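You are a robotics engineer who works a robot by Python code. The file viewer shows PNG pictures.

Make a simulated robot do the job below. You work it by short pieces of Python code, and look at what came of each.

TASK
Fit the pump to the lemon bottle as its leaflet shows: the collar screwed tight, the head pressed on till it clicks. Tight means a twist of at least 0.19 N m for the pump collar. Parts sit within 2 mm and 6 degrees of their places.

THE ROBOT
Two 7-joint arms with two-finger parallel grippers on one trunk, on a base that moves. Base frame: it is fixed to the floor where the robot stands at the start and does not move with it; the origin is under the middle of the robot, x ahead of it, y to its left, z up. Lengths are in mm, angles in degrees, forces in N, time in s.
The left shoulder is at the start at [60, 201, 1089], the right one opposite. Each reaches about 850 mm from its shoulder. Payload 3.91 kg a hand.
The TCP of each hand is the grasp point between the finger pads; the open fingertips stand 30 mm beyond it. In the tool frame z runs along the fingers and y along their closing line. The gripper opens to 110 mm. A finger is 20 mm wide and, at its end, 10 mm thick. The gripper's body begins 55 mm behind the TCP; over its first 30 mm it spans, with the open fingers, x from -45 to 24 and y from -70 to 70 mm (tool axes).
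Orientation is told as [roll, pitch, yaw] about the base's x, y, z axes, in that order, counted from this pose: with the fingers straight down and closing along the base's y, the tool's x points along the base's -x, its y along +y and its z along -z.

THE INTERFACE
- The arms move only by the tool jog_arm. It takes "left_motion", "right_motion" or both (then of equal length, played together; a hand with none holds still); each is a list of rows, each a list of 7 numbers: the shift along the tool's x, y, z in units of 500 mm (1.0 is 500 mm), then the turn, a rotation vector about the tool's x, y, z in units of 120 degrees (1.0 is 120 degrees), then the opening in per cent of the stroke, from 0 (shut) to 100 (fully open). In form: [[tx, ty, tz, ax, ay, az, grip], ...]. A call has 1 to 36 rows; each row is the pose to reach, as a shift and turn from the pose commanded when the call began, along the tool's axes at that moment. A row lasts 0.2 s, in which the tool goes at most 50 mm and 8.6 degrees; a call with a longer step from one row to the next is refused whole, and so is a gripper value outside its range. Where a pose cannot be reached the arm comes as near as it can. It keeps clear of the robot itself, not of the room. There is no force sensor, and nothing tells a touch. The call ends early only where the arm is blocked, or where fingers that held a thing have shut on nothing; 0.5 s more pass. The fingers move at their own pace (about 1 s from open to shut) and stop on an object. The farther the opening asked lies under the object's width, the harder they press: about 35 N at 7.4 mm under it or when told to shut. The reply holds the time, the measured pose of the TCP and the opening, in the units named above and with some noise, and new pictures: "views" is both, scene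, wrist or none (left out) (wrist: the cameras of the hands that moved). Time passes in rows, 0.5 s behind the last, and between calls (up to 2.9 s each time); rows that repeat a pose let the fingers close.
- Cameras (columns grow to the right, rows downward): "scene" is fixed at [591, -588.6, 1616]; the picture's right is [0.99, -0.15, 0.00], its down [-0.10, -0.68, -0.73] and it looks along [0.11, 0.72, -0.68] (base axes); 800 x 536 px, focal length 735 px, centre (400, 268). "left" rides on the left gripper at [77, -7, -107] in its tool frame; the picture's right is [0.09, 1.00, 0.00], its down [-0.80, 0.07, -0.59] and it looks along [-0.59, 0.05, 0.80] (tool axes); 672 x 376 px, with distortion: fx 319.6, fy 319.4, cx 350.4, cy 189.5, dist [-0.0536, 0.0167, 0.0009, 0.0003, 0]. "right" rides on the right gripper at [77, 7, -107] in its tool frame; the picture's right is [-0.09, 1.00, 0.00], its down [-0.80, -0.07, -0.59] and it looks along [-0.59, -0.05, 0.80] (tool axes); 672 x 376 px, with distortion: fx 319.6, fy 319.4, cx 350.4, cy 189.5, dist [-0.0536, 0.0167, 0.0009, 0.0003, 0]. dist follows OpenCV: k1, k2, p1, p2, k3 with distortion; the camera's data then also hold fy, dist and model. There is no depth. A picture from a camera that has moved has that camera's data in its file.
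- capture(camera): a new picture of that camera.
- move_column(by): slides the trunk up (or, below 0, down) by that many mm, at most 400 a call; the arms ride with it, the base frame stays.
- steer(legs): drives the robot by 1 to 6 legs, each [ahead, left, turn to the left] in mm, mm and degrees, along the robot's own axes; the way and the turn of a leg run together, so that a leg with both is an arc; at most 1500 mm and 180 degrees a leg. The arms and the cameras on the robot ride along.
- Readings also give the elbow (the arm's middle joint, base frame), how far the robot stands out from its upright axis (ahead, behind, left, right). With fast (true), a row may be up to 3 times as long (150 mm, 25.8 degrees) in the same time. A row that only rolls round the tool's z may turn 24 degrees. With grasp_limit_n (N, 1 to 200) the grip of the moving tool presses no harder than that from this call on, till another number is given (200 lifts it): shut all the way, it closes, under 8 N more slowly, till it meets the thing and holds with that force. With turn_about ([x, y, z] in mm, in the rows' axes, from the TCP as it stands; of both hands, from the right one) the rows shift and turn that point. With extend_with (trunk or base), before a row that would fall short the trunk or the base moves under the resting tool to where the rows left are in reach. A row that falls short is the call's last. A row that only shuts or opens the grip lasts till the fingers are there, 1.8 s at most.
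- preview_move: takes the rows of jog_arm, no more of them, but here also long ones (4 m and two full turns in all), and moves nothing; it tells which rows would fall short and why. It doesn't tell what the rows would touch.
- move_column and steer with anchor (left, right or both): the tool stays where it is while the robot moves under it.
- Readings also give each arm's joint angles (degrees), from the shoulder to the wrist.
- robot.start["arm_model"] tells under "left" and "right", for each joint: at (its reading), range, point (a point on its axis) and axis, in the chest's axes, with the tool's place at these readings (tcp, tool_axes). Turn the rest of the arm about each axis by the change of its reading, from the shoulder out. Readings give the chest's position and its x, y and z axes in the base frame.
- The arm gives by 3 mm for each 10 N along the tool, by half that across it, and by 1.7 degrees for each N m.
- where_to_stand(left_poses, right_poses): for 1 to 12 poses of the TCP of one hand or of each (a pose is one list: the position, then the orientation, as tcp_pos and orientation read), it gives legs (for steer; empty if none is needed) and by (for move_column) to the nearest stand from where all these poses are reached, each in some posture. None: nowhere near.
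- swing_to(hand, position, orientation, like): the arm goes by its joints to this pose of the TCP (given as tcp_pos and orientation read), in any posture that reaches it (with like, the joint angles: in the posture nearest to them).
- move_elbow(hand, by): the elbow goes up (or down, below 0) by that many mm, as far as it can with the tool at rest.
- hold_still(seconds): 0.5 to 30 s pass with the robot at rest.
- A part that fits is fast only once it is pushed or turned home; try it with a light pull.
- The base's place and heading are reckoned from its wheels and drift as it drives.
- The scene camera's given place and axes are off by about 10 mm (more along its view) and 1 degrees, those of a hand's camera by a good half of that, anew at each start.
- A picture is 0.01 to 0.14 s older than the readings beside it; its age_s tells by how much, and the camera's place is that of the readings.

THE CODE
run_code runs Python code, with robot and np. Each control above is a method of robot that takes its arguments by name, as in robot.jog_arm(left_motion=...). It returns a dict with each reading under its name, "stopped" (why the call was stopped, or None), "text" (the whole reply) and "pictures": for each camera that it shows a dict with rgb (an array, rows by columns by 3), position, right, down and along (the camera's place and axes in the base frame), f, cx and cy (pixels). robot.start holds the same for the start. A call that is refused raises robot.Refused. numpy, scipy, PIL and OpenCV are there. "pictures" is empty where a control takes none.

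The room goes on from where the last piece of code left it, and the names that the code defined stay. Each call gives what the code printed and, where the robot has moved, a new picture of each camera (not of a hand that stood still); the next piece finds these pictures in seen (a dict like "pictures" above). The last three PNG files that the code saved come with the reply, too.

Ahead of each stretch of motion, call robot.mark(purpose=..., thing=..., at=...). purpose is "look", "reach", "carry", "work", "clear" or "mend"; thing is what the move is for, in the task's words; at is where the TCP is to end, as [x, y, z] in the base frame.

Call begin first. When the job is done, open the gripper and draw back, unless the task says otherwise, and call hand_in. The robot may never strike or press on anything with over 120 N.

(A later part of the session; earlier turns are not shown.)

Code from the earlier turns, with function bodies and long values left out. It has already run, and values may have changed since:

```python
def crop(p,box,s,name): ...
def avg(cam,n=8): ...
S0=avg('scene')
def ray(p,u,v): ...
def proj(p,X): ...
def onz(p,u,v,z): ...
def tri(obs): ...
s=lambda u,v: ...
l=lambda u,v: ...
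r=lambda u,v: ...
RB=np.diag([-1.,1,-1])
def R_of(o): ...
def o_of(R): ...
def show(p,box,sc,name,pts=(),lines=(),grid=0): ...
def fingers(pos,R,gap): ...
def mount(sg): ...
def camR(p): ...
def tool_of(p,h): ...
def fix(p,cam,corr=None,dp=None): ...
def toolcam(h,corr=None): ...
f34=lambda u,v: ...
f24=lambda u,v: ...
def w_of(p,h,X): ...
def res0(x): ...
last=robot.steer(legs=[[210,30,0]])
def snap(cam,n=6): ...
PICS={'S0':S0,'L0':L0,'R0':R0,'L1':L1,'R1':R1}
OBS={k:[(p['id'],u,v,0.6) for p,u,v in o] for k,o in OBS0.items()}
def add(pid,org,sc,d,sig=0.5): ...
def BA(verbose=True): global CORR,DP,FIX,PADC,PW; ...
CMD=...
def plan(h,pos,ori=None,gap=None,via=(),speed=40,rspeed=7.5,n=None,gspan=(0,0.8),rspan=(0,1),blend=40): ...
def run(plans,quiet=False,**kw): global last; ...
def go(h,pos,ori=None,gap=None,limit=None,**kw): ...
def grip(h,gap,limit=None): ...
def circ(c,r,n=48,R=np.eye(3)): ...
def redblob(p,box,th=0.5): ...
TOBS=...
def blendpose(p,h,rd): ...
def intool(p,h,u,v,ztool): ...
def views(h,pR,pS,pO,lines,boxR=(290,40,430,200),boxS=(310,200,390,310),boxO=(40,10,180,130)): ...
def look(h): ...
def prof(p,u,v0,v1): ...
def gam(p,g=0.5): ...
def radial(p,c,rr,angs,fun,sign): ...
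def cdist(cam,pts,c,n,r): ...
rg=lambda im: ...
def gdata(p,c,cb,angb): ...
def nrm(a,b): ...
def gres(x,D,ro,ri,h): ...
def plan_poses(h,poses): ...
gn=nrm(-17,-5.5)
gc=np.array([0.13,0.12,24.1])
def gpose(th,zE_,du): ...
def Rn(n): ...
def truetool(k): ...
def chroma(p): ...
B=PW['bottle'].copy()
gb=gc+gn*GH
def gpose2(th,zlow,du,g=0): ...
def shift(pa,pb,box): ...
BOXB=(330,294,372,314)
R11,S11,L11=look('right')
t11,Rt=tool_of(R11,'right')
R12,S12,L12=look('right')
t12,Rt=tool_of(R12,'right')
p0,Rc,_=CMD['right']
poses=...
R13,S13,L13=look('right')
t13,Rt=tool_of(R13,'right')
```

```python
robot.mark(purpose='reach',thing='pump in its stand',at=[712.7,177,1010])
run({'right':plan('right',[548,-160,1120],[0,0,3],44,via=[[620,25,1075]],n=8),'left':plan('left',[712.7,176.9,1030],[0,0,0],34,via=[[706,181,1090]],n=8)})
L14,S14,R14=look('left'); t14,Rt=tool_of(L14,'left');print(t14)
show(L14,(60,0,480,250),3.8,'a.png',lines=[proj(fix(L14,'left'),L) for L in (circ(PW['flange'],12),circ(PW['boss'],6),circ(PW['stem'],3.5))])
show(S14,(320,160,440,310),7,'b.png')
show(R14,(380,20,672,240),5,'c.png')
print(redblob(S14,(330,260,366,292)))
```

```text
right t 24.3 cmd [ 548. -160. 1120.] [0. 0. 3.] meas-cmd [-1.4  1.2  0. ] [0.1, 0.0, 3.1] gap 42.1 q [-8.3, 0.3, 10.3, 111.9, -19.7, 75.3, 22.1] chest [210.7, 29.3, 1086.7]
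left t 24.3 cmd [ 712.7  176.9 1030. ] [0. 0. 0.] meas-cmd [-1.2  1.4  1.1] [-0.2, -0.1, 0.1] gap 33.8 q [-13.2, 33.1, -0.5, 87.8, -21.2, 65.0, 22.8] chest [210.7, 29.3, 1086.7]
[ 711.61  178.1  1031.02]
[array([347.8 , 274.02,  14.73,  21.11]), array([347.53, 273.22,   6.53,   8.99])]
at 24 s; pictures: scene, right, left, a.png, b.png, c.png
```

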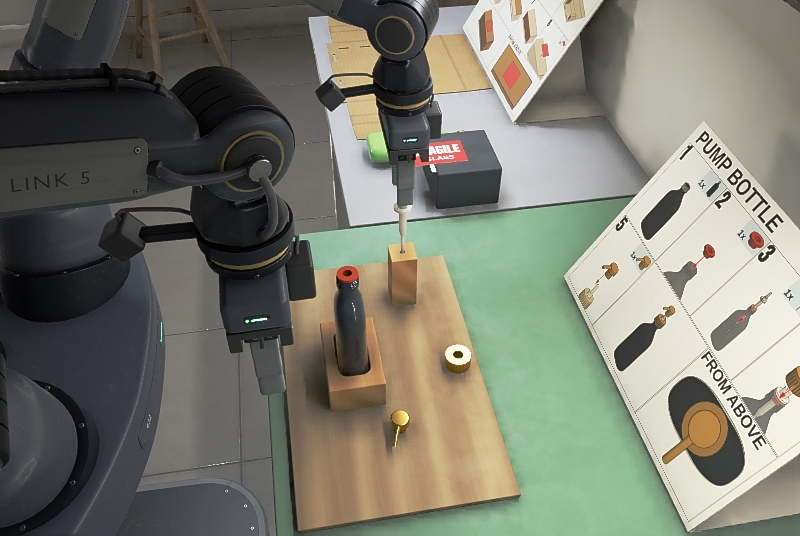

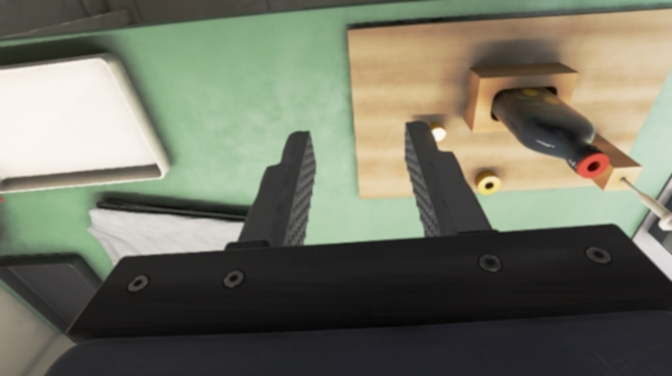

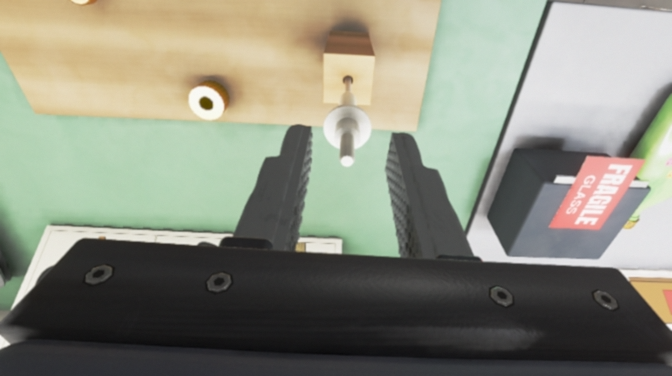

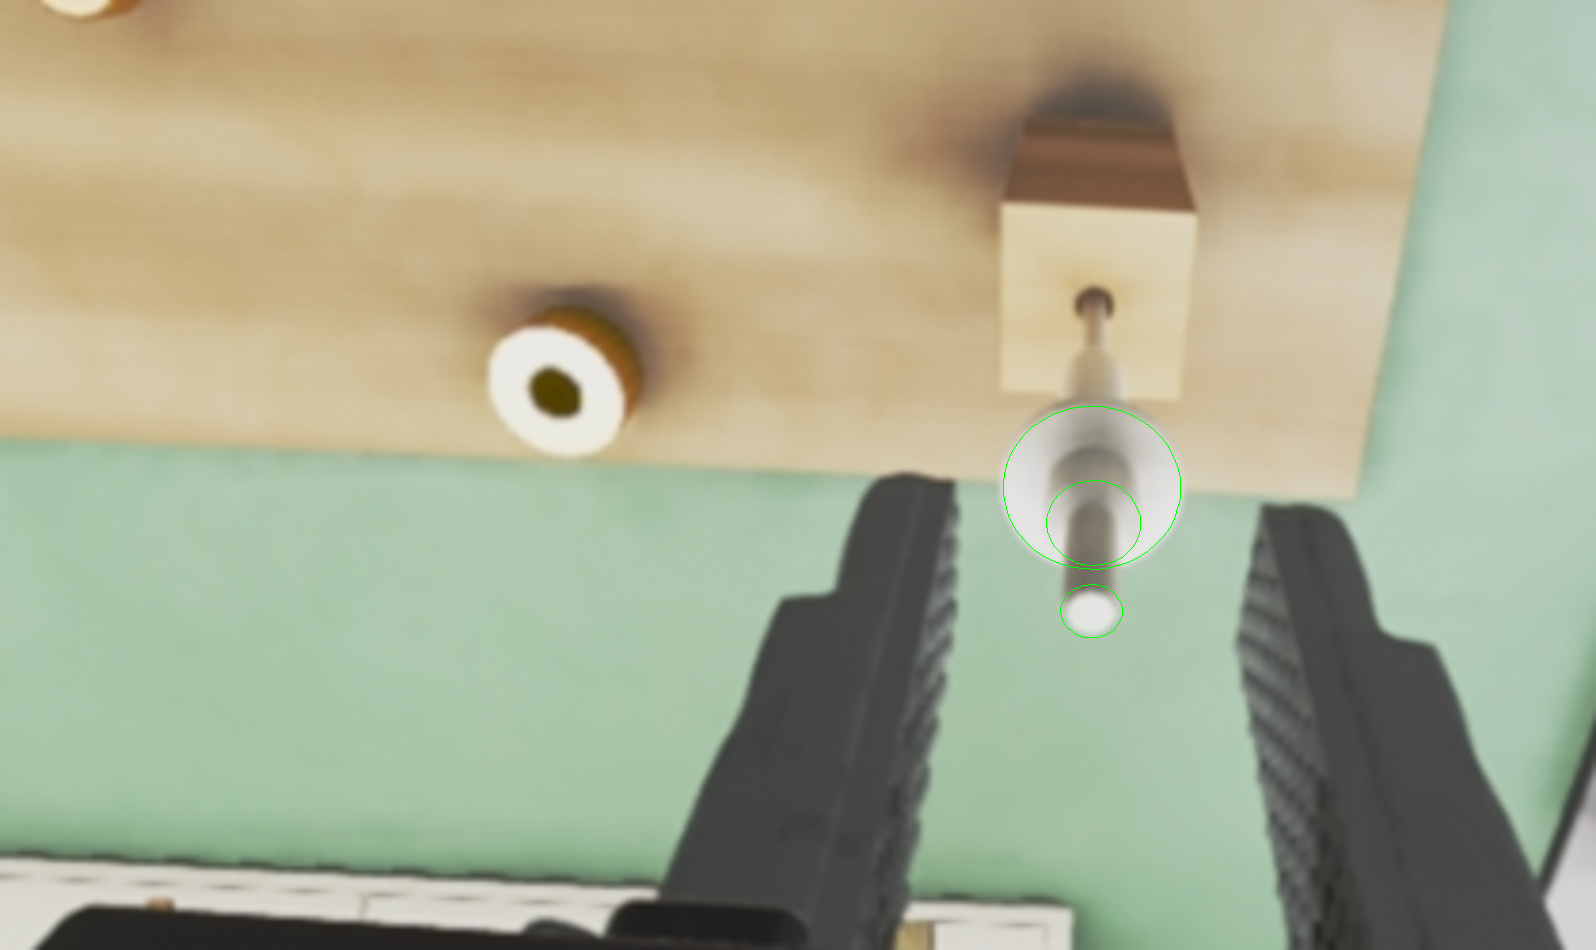

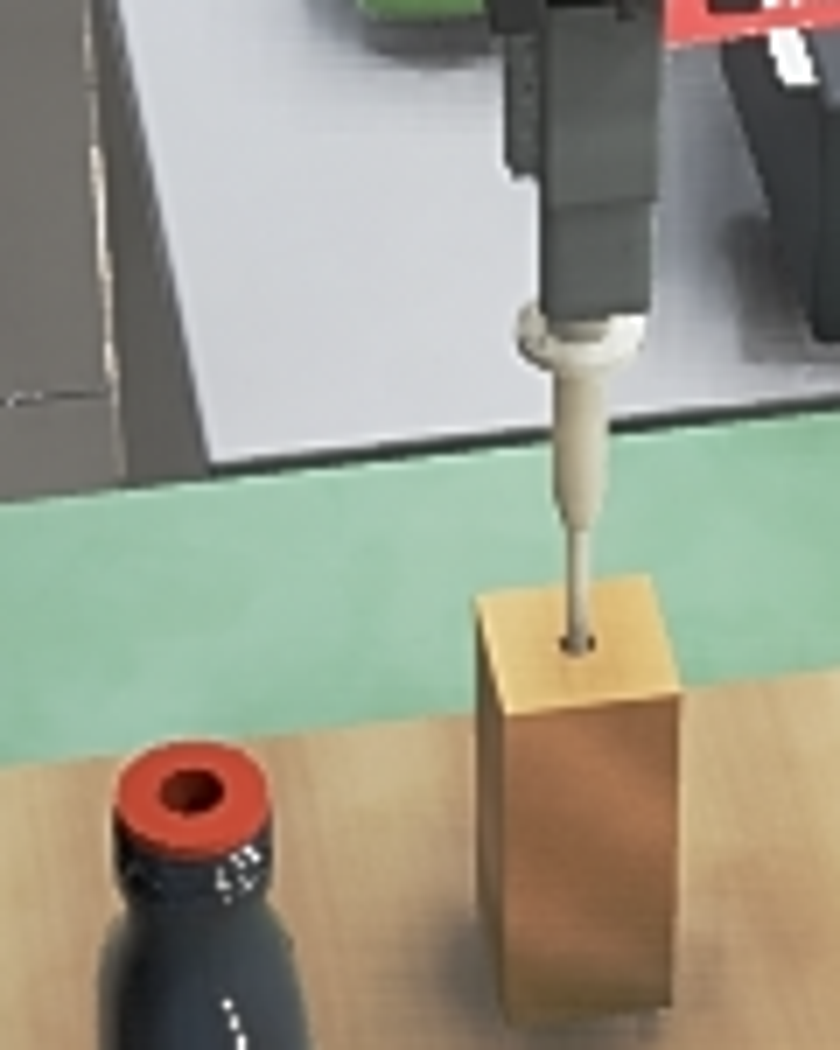

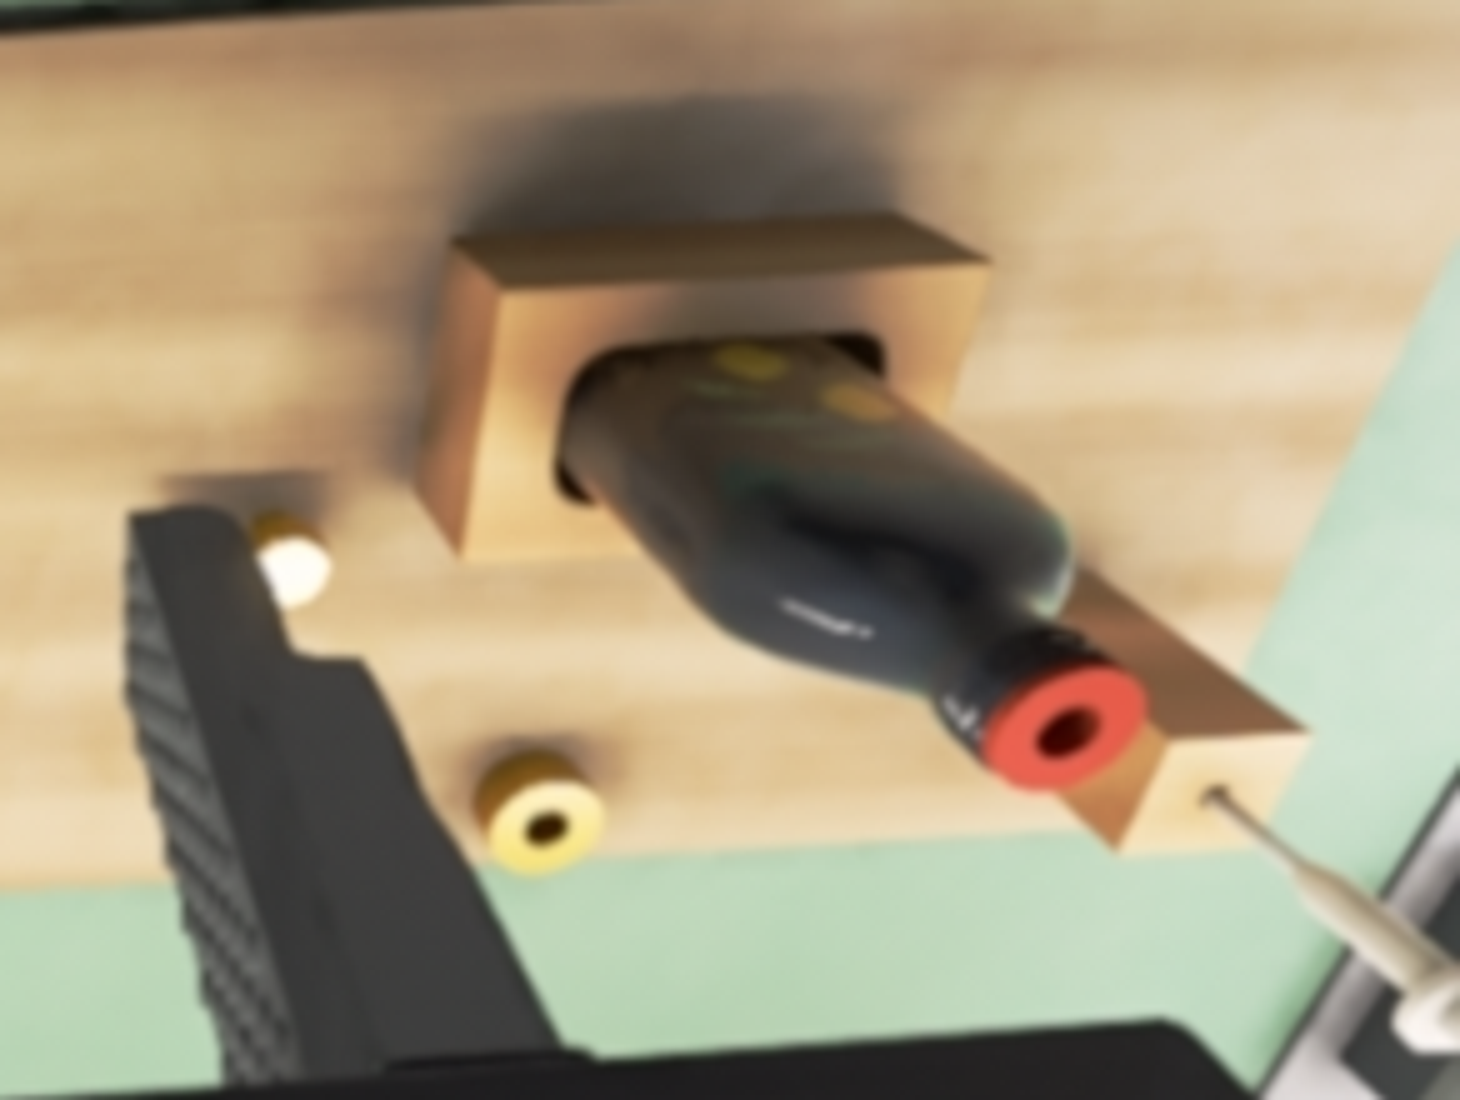

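```python
PICS.update(L14=L14,R14=R14,R13=R13)
add('L14',(60,0),3.8,{'st_nr':(1001,201),'st_nl':(1197,213),'st_fl':(1179,400),'st_fr':(1001,390),'stand':(1094,304),'b_fl':(1355,498),'collar':(555,392),'flange':(1091,490),'stem':(1090,611),'b_fr':(-100,0)})
OBS['b_fr']=[o for o in OBS['b_fr'] if o[0]!='L14']
add('R14',(380,20),5,{'h_nr':(502,291),'h_nl':(992,260),'h_fr':(462,560),'st_nr':(1168,742),'st_nl':(1313,730),'st_fr':(1117,856),'stand':(1214,796),'collar':(546,828),'gask3':(1068,731)})
add('S0',(0,0),1,{'gask3':(347.5,273.2)},0.3); add('R13',(290,40),6.25,{'gask3':(436,579),'collar':(450,855),'h_fr':(62,410),'h_fl':(815,320)})
gp=33.8/2
TOBS+=[('left',X,(60+u_/3.8,v_/3.8)) for X,(u_,v_) in (((10,-gp,30),(956,481)),((10,gp,30),(1263,503)),((-10,gp,30),(1235,645)))]
BA()
t,R=truetool('L14');print(t,o_of(R),PW['flange']-t,PW['stem']-t)
```

```text
[[ 3.59  8.36 30.22 -0.48  0.1  -0.35]
 [-0.74  0.64 10.8   0.41  0.35  0.19]
 [-3.36  1.98  4.69  0.03 -0.3   0.22]] [ 22.52 -63.35  25.62  46.67   0.82  -2.01   0.02  -0.46   0.74  -0.12]
[('left', (-10, -55, 30), array([-0.79,  1.82])), ('boss', 'L1', array([0.04, 2.05]))]
{'L0': array([-0.19, -0.22,  0.1 , -0.02,  0.  , -0.02]), 'R0': array([ 0.21,  0.17,  0.15,  0.03, -0.02,  0.01]), 'L1': array([-0.12,  0.05,  0.09,  0.01,  0.  ,  0.04]), 'R1': array([-0.27,  0.48, -0.14,  0.04,  0.06,  0.03]), 'R2': array([-0.68, -0.11,  0.04,  0.  ,  0.01, -0.02]), 'R3': array([-0.14,  0.04, -0.11,  0.01,  0.01, -0.02]), 'R5': array([-0.42,  0.41, -0.14, -0.01,  0.01, -0.02]), 'R6': array([ 0.79,  0.26,  1.53,  0.02, -0.06, -0.01]), 'R7': array([ 1.09, -0.03,  0.  ,  0.02, -0.01, -0.02]), 'R8': array([-0.13, -0.37, -1.09, -0.03,  0.02,  0.01]), 'R9': array([ 0.83, -0.71,  0.25, -0.05, -0.08,  0.03]), 'L14': array([ 0.11,  0.15, -0.05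,  0.01,  0.02,  0.  ]), 'R14': array([ 0.15, -0.18,  0.  , -0.01, -0.  , -0.  ]), 'R13': array([-0.43, -0.06, -0.19, -0.  ,  0.02, -0.  ])}
b_nl [531.18 249.67 807.15] [0.91 0.92 1.14]
b_fl [789.39 259.58 807.18] [0.89 0.75 1.14]
b_fr [ 802.52 -159.53  807.19] [0.89 0.67 1.14]
b_nr [ 544.49 -167.34  807.16] [0.57 0.57 1.13]
gasket [ 586.92 -102.11  818.21] [0.68 0.69 1.38]
collar [768.11  41.21 827.83] [0.78 0.43 1.23]
head [676.81 -49.8  829.99] [0.57 0.38 1.02]
bottle [626.6   44.53 991.32] [0.46 0.33 0.9 ]
stand [712.63 177.04 897.94] [0.56 0.44 0.97]
h_nl [590.04 101.01 851.36] [0.49 0.37 0.94]
h_fl [660.46 102.78 851.39] [0.55 0.39 0.94]
h_fr [664.   -11.72 851.41] [0.52 0.36 0.93]
st_nl [694.13 194.07 897.72] [0.55 0.46 0.97]
st_nr [695.52 158.59 897.8 ] [0.54 0.4  0.96]
t_nl [503.21 348.81 797.68] [1.07 1.42 2.08]
h_nr [594.17 -14.15 851.4 ] [0.48 0.33 0.93]
st_fl [730.   195.35 897.85] [0.64 0.53 0.97]
st_fr [730.99 160.05 897.85] [0.59 0.42 0.97]
flange [712.7  176.75 979.3 ] [0.6  0.42 1.03]
stem [ 712.35  176.8  1011.39] [0.62 0.41 1.  ]
boss [712.18 176.96 990.29] [0.7  0.52 1.02]
gasket2 [ 667.04 -136.95  818.91] [0.72 0.47 1.25]
tip [665.4  -83.83 822.14] [0.6  0.38 1.07]
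gask3 [627.66  45.05 994.11] [0.49 0.42 0.93]
[ 711.69  178.27 1030.95] [-0.18 -0.1   0.04] [  1.01  -1.52 -51.64] [  0.66  -1.47 -19.55]
at 24 s; pictures: none, as the robot has not moved
```

```python
robot.mark(purpose='reach',thing='pump in its stand',at=[712.6,176.8,1010.6])
go('left',CMD['left'][0]+[0.9,-1.5,-20.4],gap=22,n=2)
grip('left',0,limit=25)
L15,S15,R15=look('left'); t15,Rt=tool_of(L15,'left');print(t15)
TL=toolcam('left')
show(L15,(290,60,410,230),6,'a.png',lines=[proj(TL,L) for L in (circ([0,0,31.3],12.4),circ([0,0,-0.8],3),np.array([[0,0,50],[0,0,113]]))])
show(S15,(370,160,440,280),8,'b.png')
```

```text
left t 25.3 cmd [ 713.6  175.4 1009.6] [0. 0. 0.] meas-cmd [-1.4  0.3  1.2] [-0.1, 0.0, 0.1] gap 21.8 q [-12.8, 35.0, -0.8, 88.9, -21.6, 62.0, 23.3] chest [210.7, 29.3, 1086.7]
left t 26.5 cmd [ 713.6  175.4 1009.6] [0. 0. 0.] meas-cmd [-1.1  0.1  1.6] [-0.1, 0.1, 0.1] gap 11.4 q [-12.9, 35.1, -0.8, 88.7, -21.6, 62.2, 23.3] chest [210.7, 29.3, 1086.7]
[ 712.67  175.56 1011.34]
at 27 s; pictures: scene, left, a.png, b.png
```

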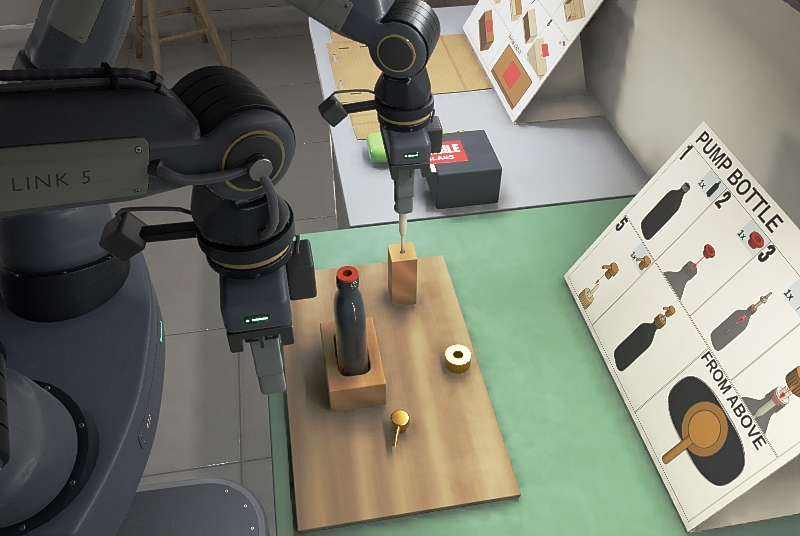

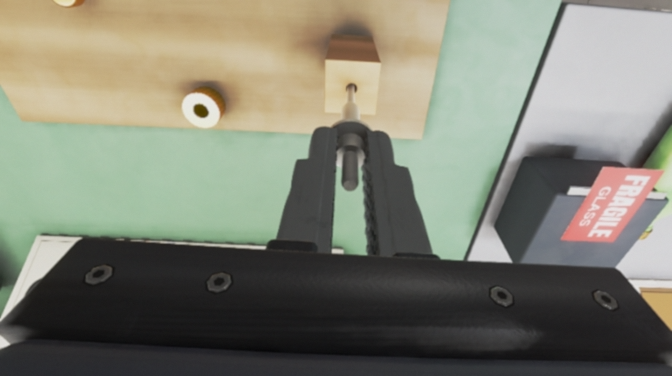

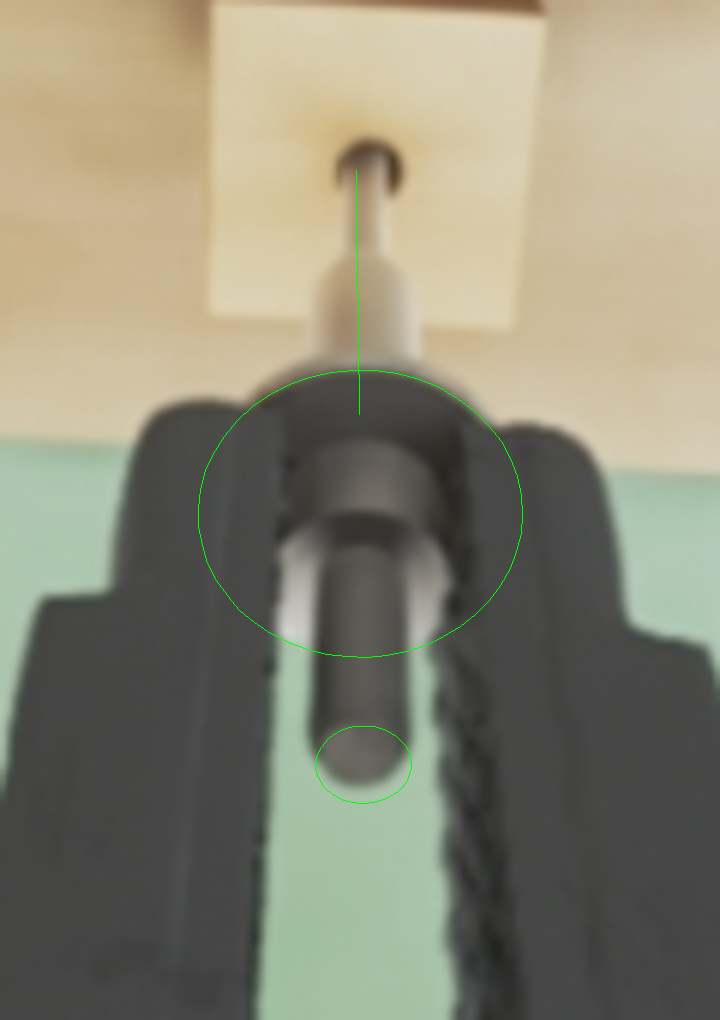

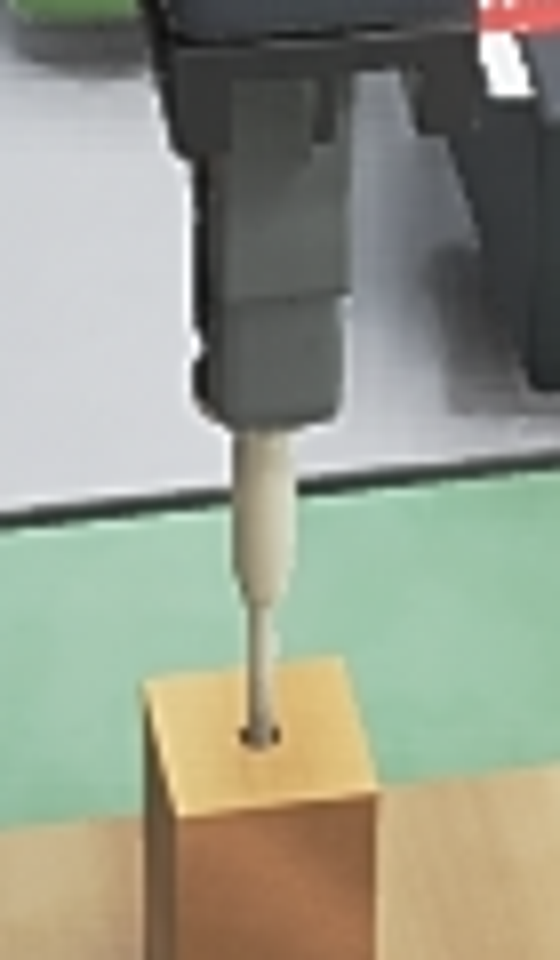

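```python
G3=PW['gask3'].copy()
pl=plan('left',[G3[0]+1.4,G3[1]-1.5,1218],via=[[713.6,175.9,1212]],blend=85,speed=36)
print(robot.preview_move(left_motion=pl[0])['text'])
```

```text
every row is in reach
at 27 s; pictures: scene
```

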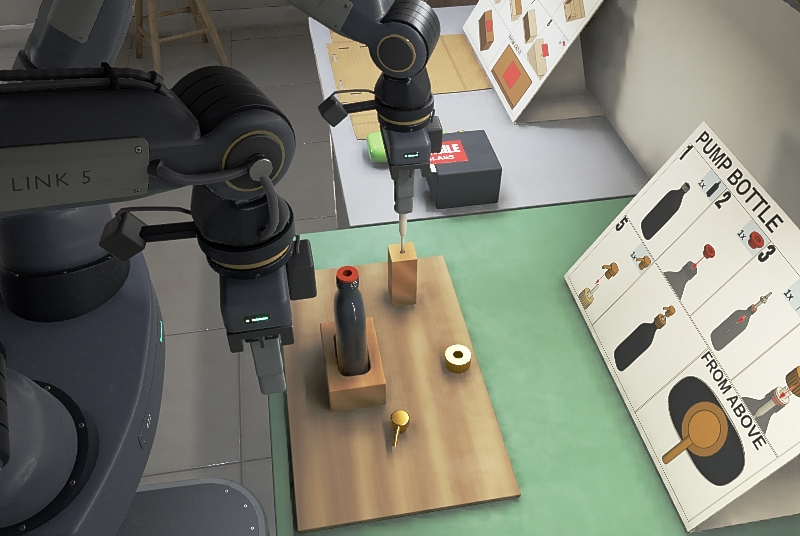

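```python
robot.mark(purpose='carry',thing='pump to the bottle mouth',at=[627.7,45,1218])
run({'left':plan('left',[G3[0]+1.4,G3[1]-1.5,1218],via=[[713.6,175.9,1212]],blend=85,speed=32)})
L16,S16,R16=look('left'); t16,Rt=tool_of(L16,'left');print(t16)
views('left',L16,S16,R16,[circ(G3,5.4),np.array([t16+Rt@[0,0,150],t16+Rt@[0,0,200]])],boxR=(300,20,400,140),boxS=(305,120,385,300),boxO=(560,140,672,260))
```

```text
left t 30.3 cmd [ 629.06   43.55 1218.  ] [0. 0. 0.] meas-cmd [0.04 1.45 1.  ] [-0.1, 0.1, 0.1] gap 11.4 q [-35.5, 26.9, 5.5, 72.2, -17.5, 94.2, 41.4] chest [210.4, 29.0, 1086.7]
[ 628.69   44.66 1219.03]
at 30 s; pictures: scene, left, a.png, b.png, c.png
```

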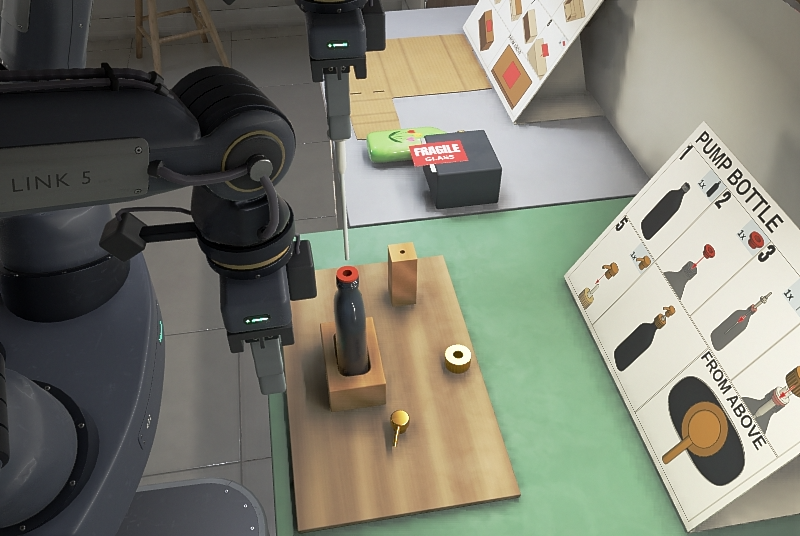

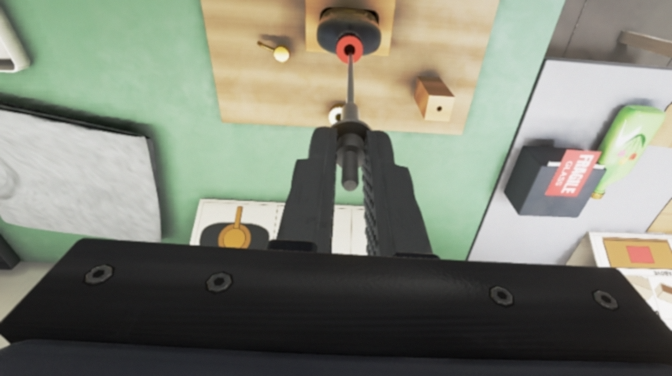

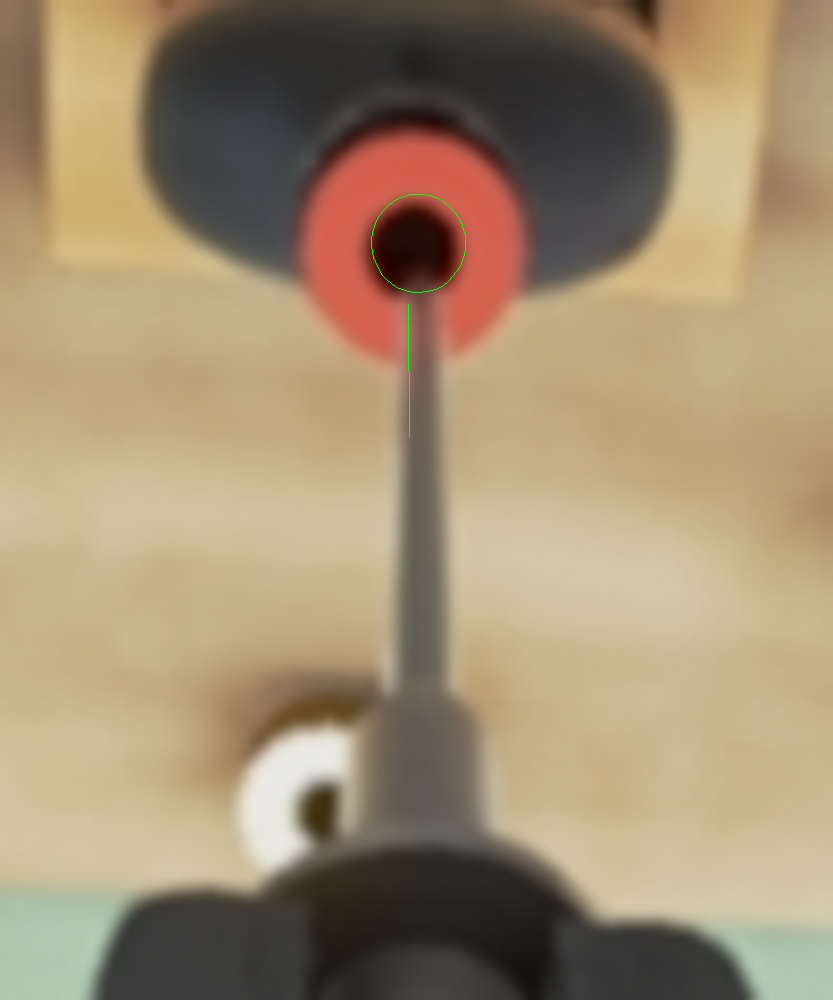

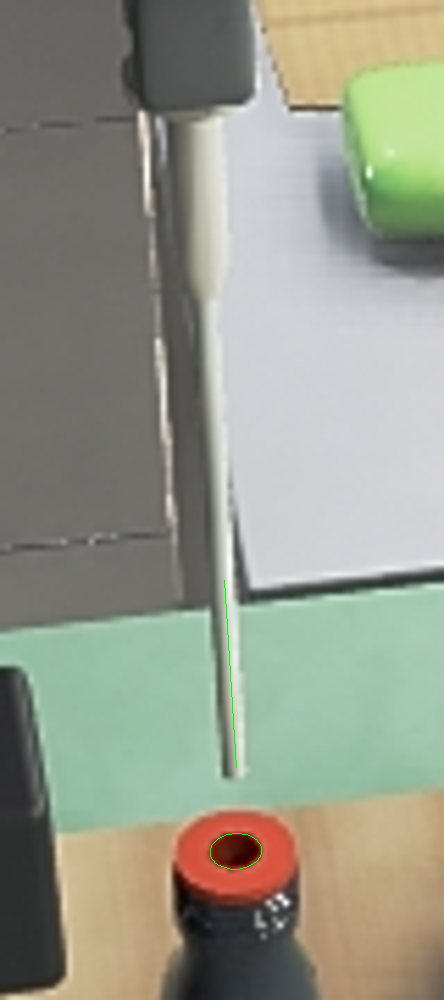

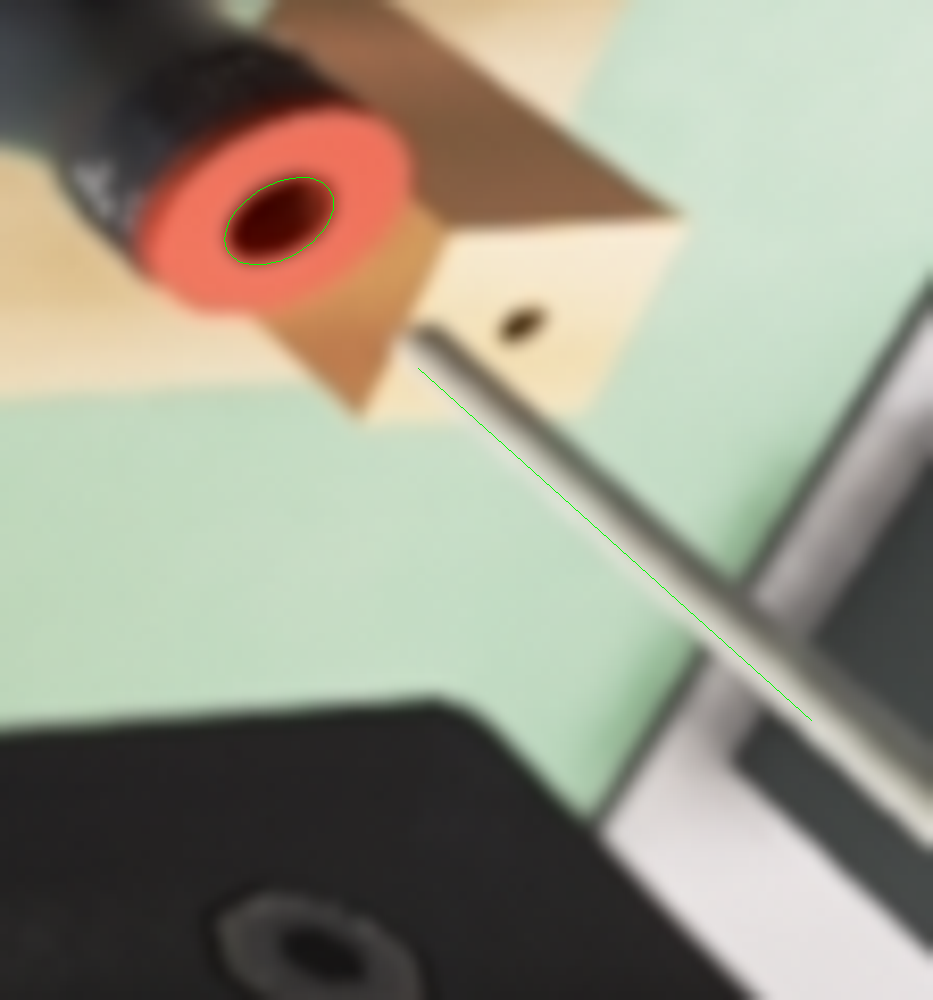

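```python
robot.mark(purpose='carry',thing='pump down into the bottle',at=[627.7,45,1028])
go('left',[628.9,42.9,1083],speed=26)
L17,S17,R17=look('left'); t17,Rt=tool_of(L17,'left');print(t17,shift(S14,S17,BOXB))
views('left',L17,S17,R17,[circ(G3,12.6),np.array([t17+Rt@[0,0,40],t17+Rt@[0,0,90]])],boxR=(300,50,400,170),boxS=(305,190,385,300),boxO=(560,140,672,260))
```

```text
left t 32.2 cmd [ 628.9   42.9 1083. ] [0. 0. 0.] meas-cmd [0.3 1.9 1.3] [-0.1, 0.1, 0.2] gap 11.4 q [-31.7, 30.2, 3.6, 92.1, -19.1, 70.7, 43.4] chest [210.5, 29.0, 1086.7]
[ 629.19   44.1  1084.32] [0.04 0.03 1.  ]
at 32 s; pictures: scene, left, a.png, b.png, c.png
```

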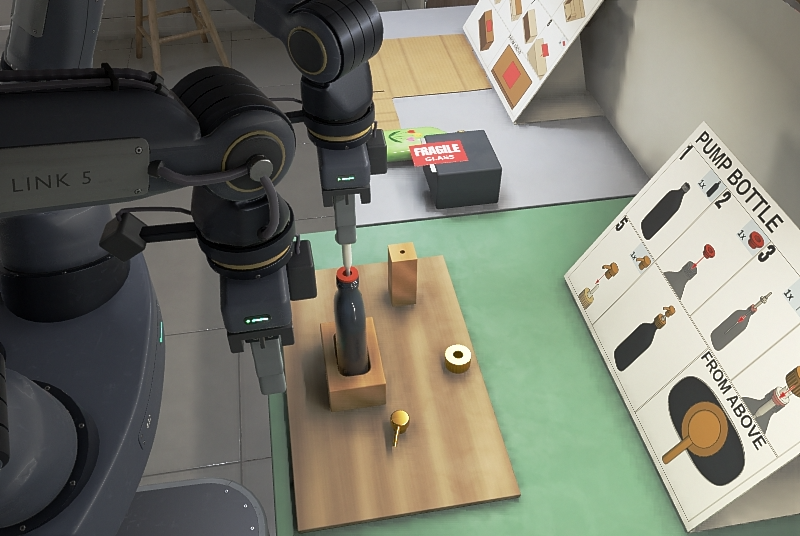

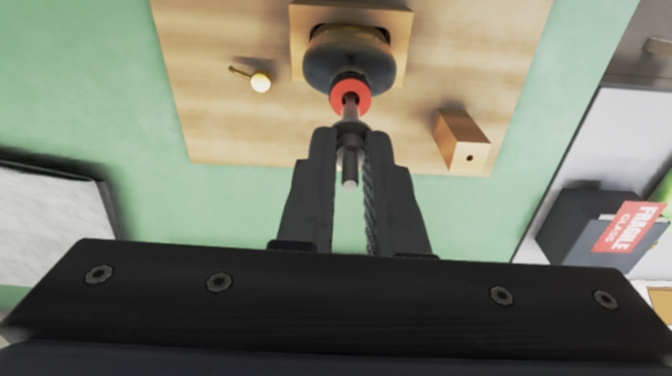

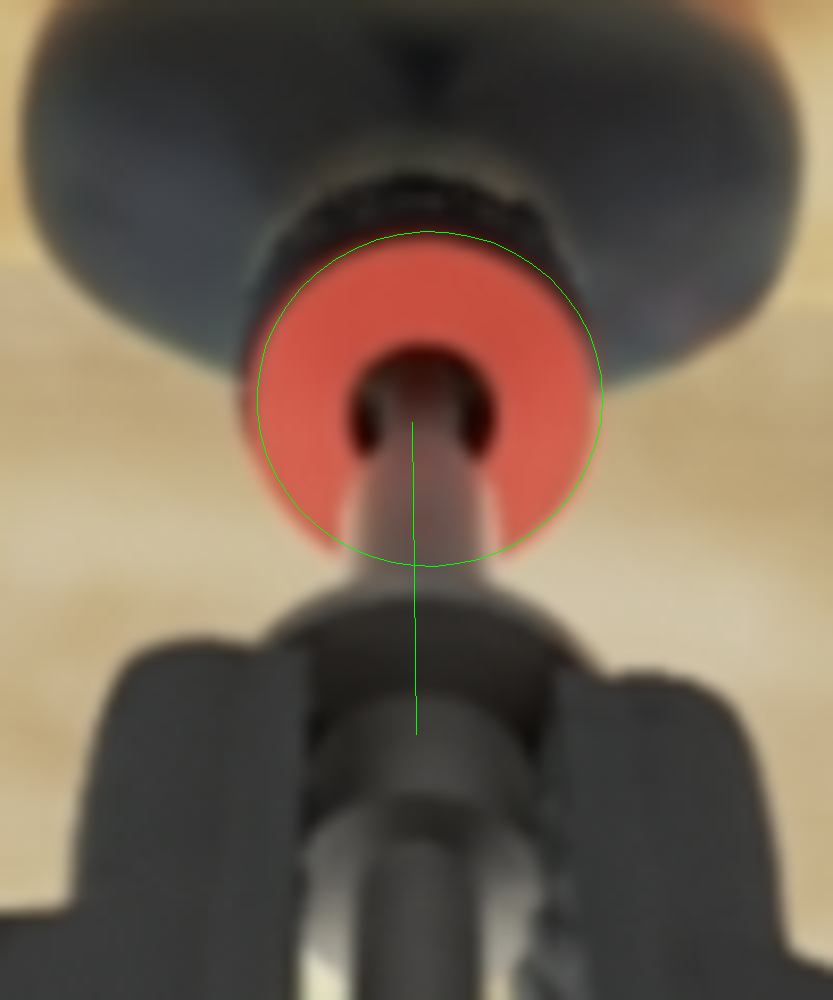

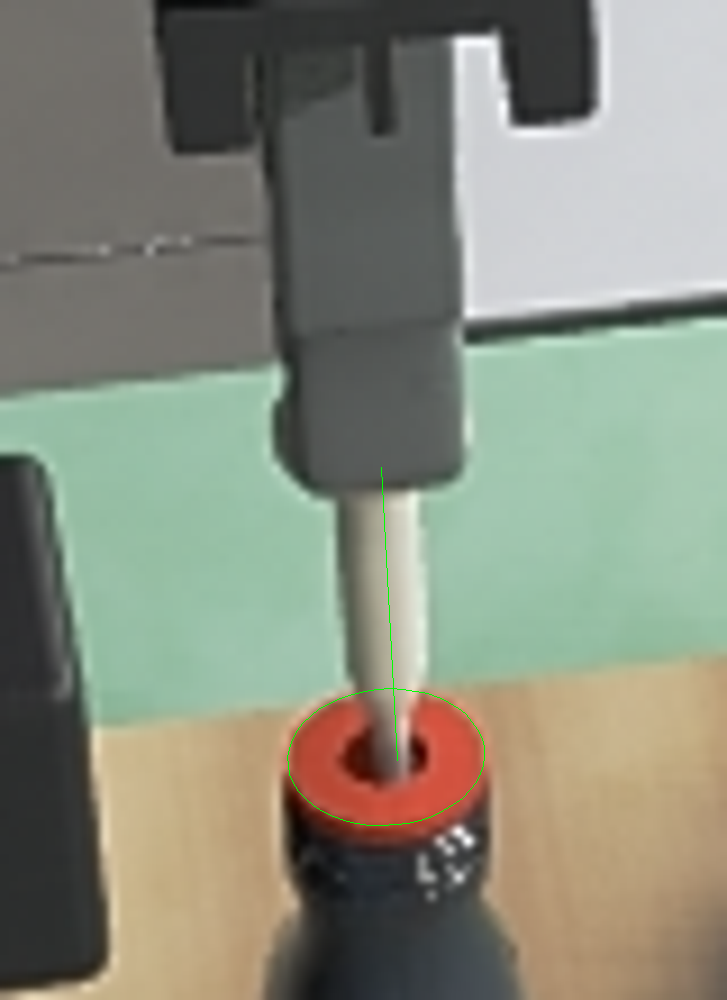

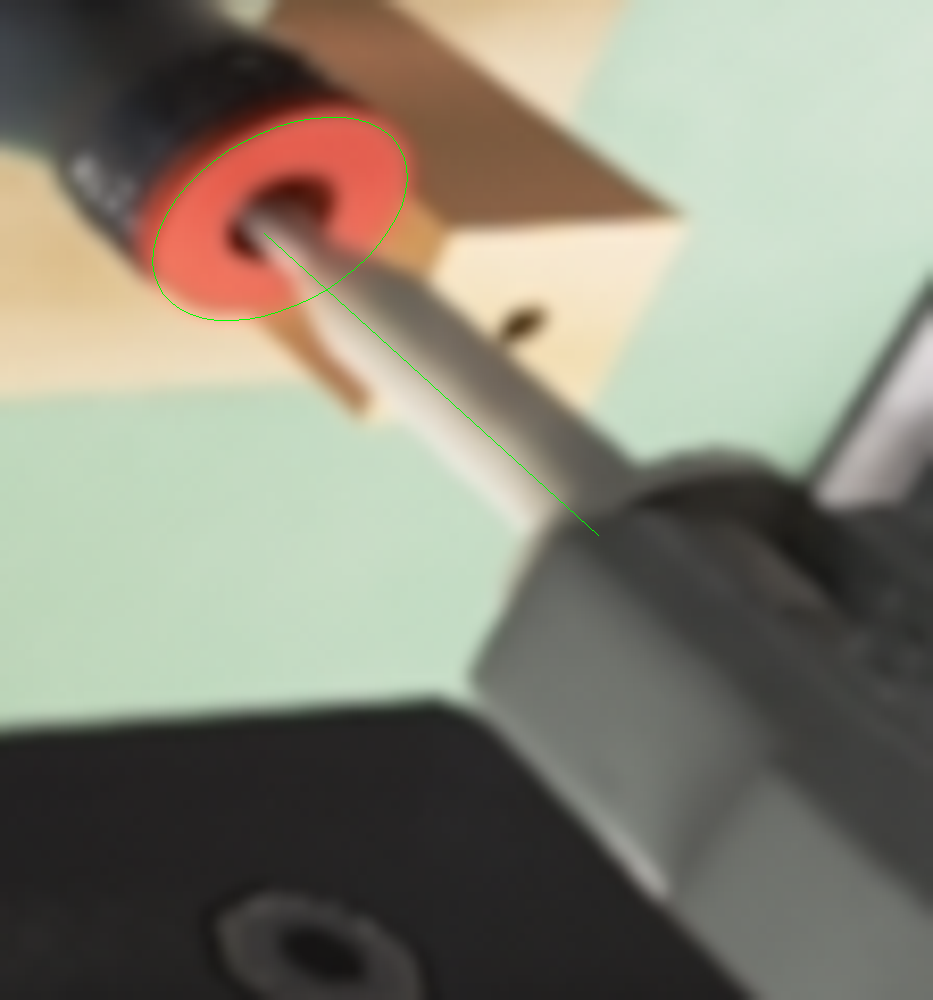

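```python
go('left',[628.3,42.9,1061],n=3,via=[[628.3,42.9,1079]])
if last['left_tcp_pos'][2]-1061<3.5:
    go('left',[628.2,43.2,1025],n=4)
print(last['chest axes'])
L18,S18,R18=look('left'); t18,Rt=tool_of(L18,'left');print(t18,shift(S14,S18,BOXB))
views('left',L18,S18,R18,[],boxR=(300,80,400,200),boxS=(305,210,385,320),boxO=(560,120,672,240))
```

```text
left t 33.3 cmd [ 628.3   42.9 1061. ] [0. 0. 0.] meas-cmd [0.8 1.  1.3] [-0.1, 0.1, 0.1] gap 11.4 q [-31.3, 31.7, 3.2, 94.2, -19.7, 67.0, 44.0] chest [210.6, 29.0, 1086.7]
left t 34.4 cmd [ 628.2   43.2 1025. ] [0. 0. 0.] meas-cmd [-0.4  0.5  4.8] [-0.2, 0.1, 0.2] gap 11.4 q [-30.4, 34.1, 2.4, 97.3, -20.5, 61.3, 44.5] chest [209.1, 28.7, 1087.0]
[[1.0, 0.0028, -0.001], [-0.0028, 1.0, 0.0005], [0.001, -0.0005, 1.0]]
[ 627.75   43.04 1030.27] [ 0.19 -0.55  0.99]
at 34 s; pictures: scene, left, a.png, b.png, c.png
```

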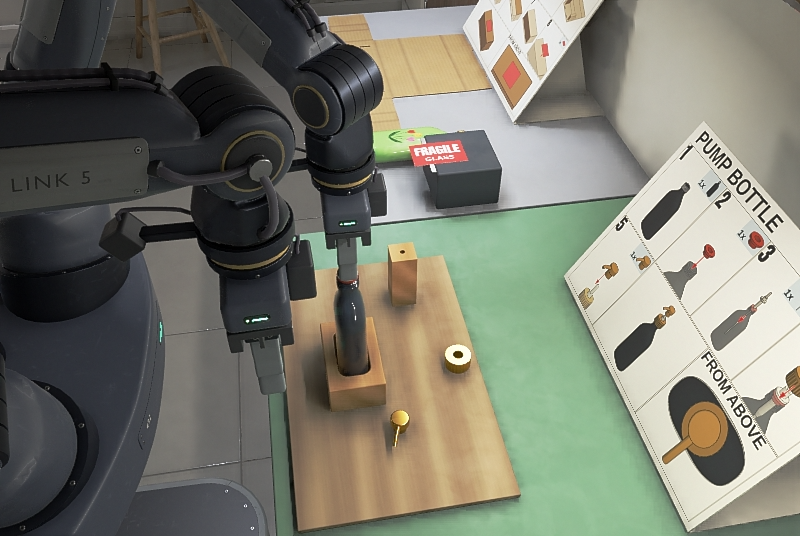

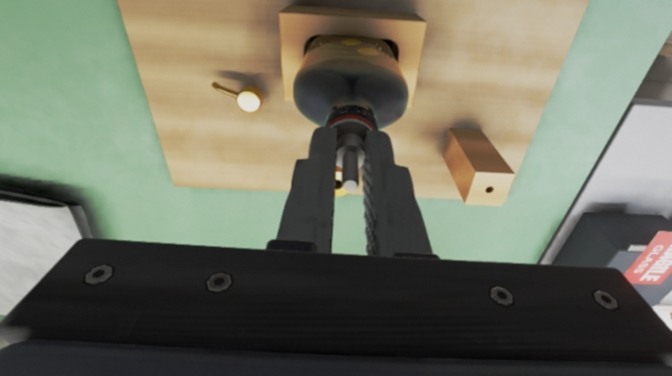

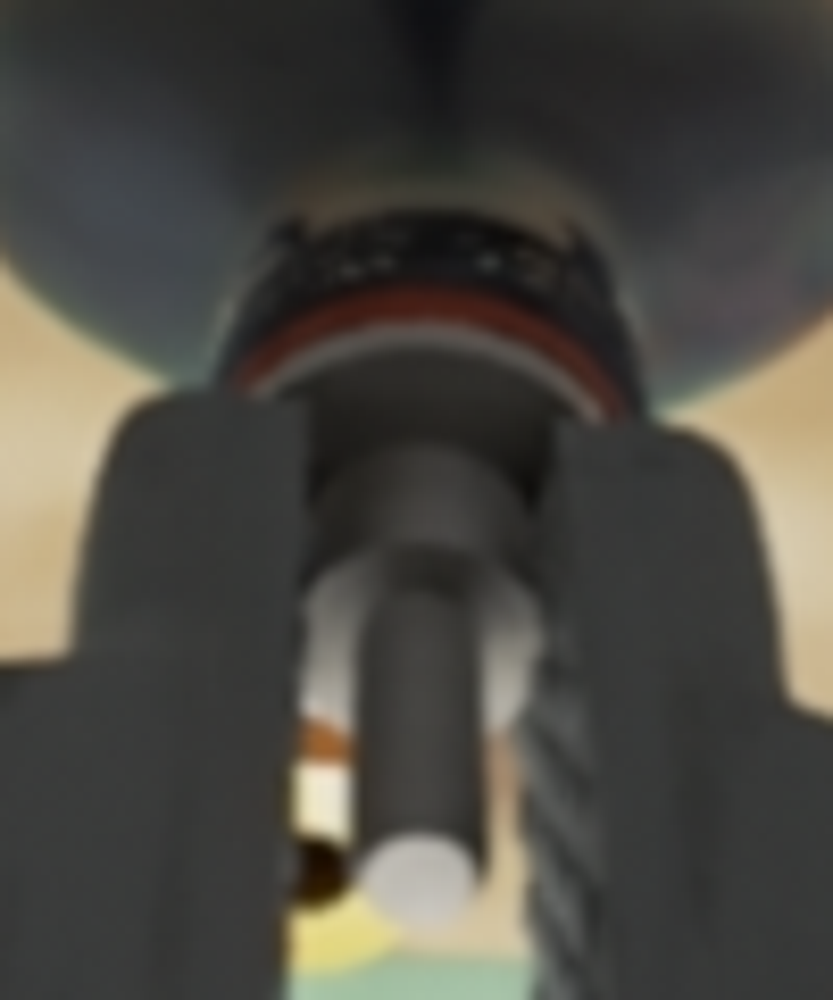

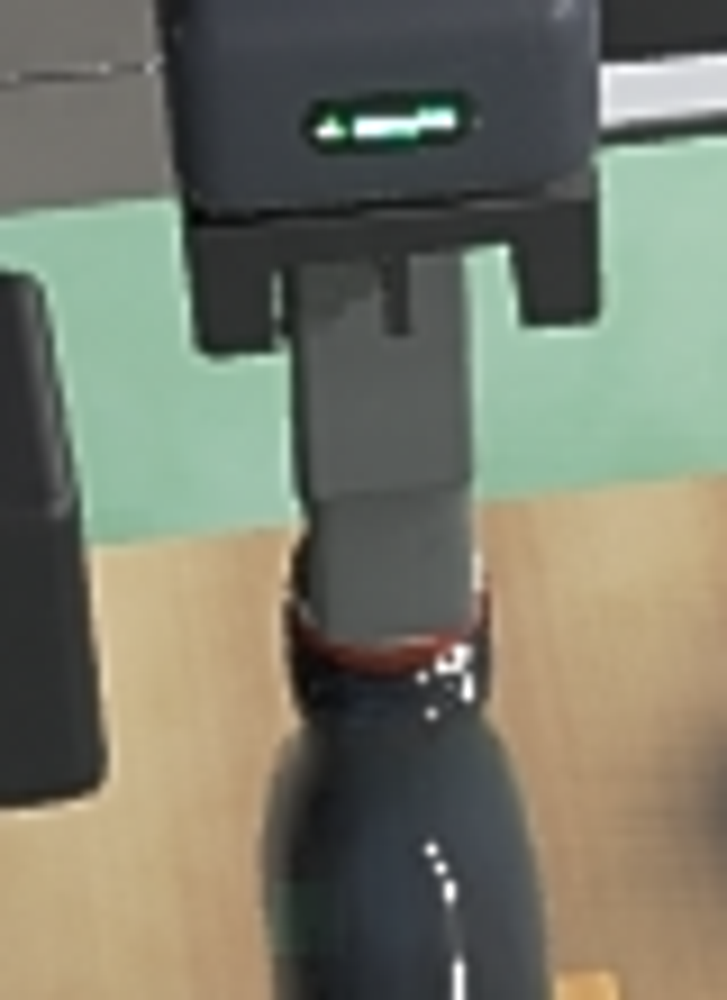

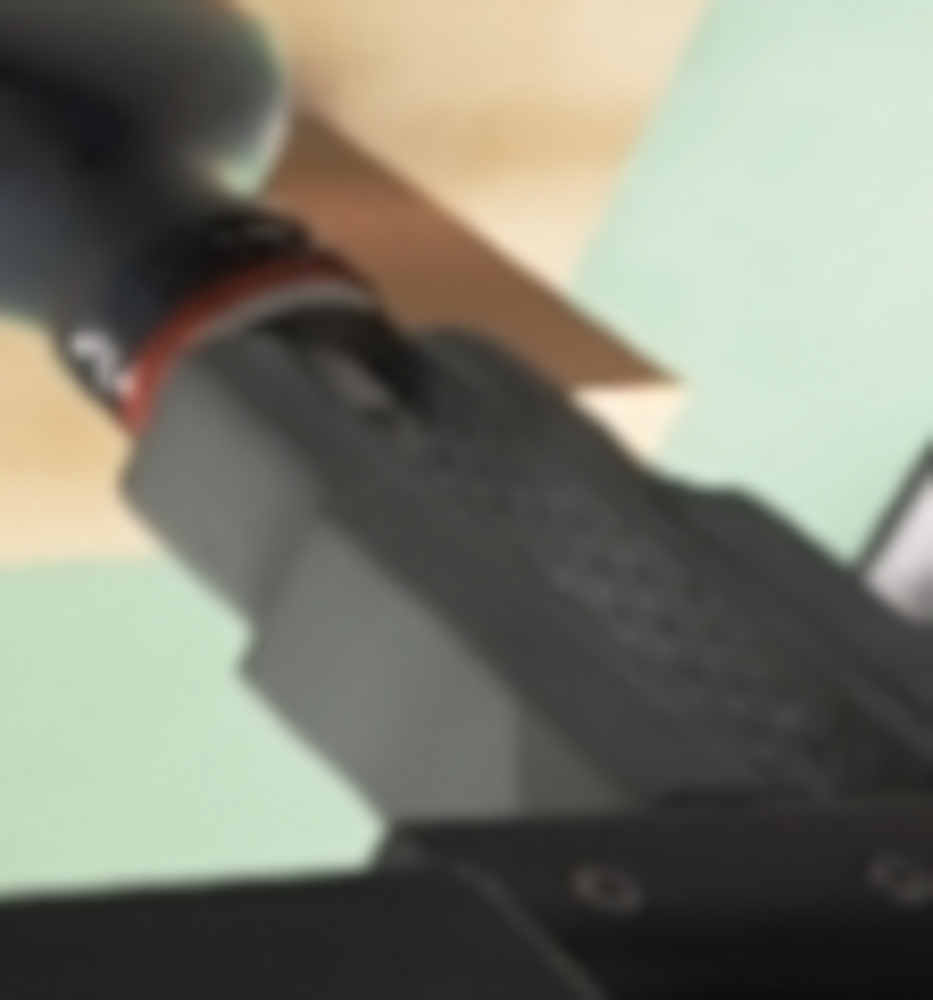

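```python
robot.mark(purpose='clear',thing='pump seated in the bottle',at=[628,44,1035])
p0=CMD['left'][0]
run({'left':plan_poses('left',[(p0+[0,0,3.5],RB,0),(p0+[0,0,3.5],RB,30)])})
C=PW['collar'].copy()
robot.mark(purpose='reach',thing='pump collar',at=[768,41,843])
go('left',[C[0]+1,C[1]-1,868],[0,0,60],56,via=[[630,43,1085],[768,41,1075]],blend=70,n=11,speed=48,gspan=(0,0.5))
L19,S19,R19=look('left'); t19,Rt=tool_of(L19,'left');print(t19,shift(S14,S19,BOXB))
views('left',L19,S19,R19,[circ(C,17.5),circ(C,6.5),circ(G3+[0,0,2.5],12),circ(G3+[0,0,34.6],3)],boxR=(250,40,450,220),boxS=(315,230,385,310),boxO=(560,120,672,240))
```

```text
left t 35.5 cmd [ 628.2   43.2 1028.5] [0. 0. 0.] meas-cmd [0.4 0.5 2.1] [-0.2, 0.2, 0.1] gap 30.5 q [-30.4, 34.0, 2.5, 97.3, -20.5, 61.5, 44.5] chest [209.6, 28.7, 1086.7]
left t 38.1 cmd [769.11  40.21 868.  ] [ 0.  0. 60.] meas-cmd [ 0.59  0.99 -0.3 ] [0.2, 0.1, 60.3] gap 56.3 q [-25.2, 65.7, -10.9, 69.7, -11.1, 52.6, 87.6] chest [210.8, 28.0, 1088.1]
[769.33  41.54 867.71] [0.31 0.03 0.99]
at 38 s; pictures: scene, left, a.png, b.png, c.png
```

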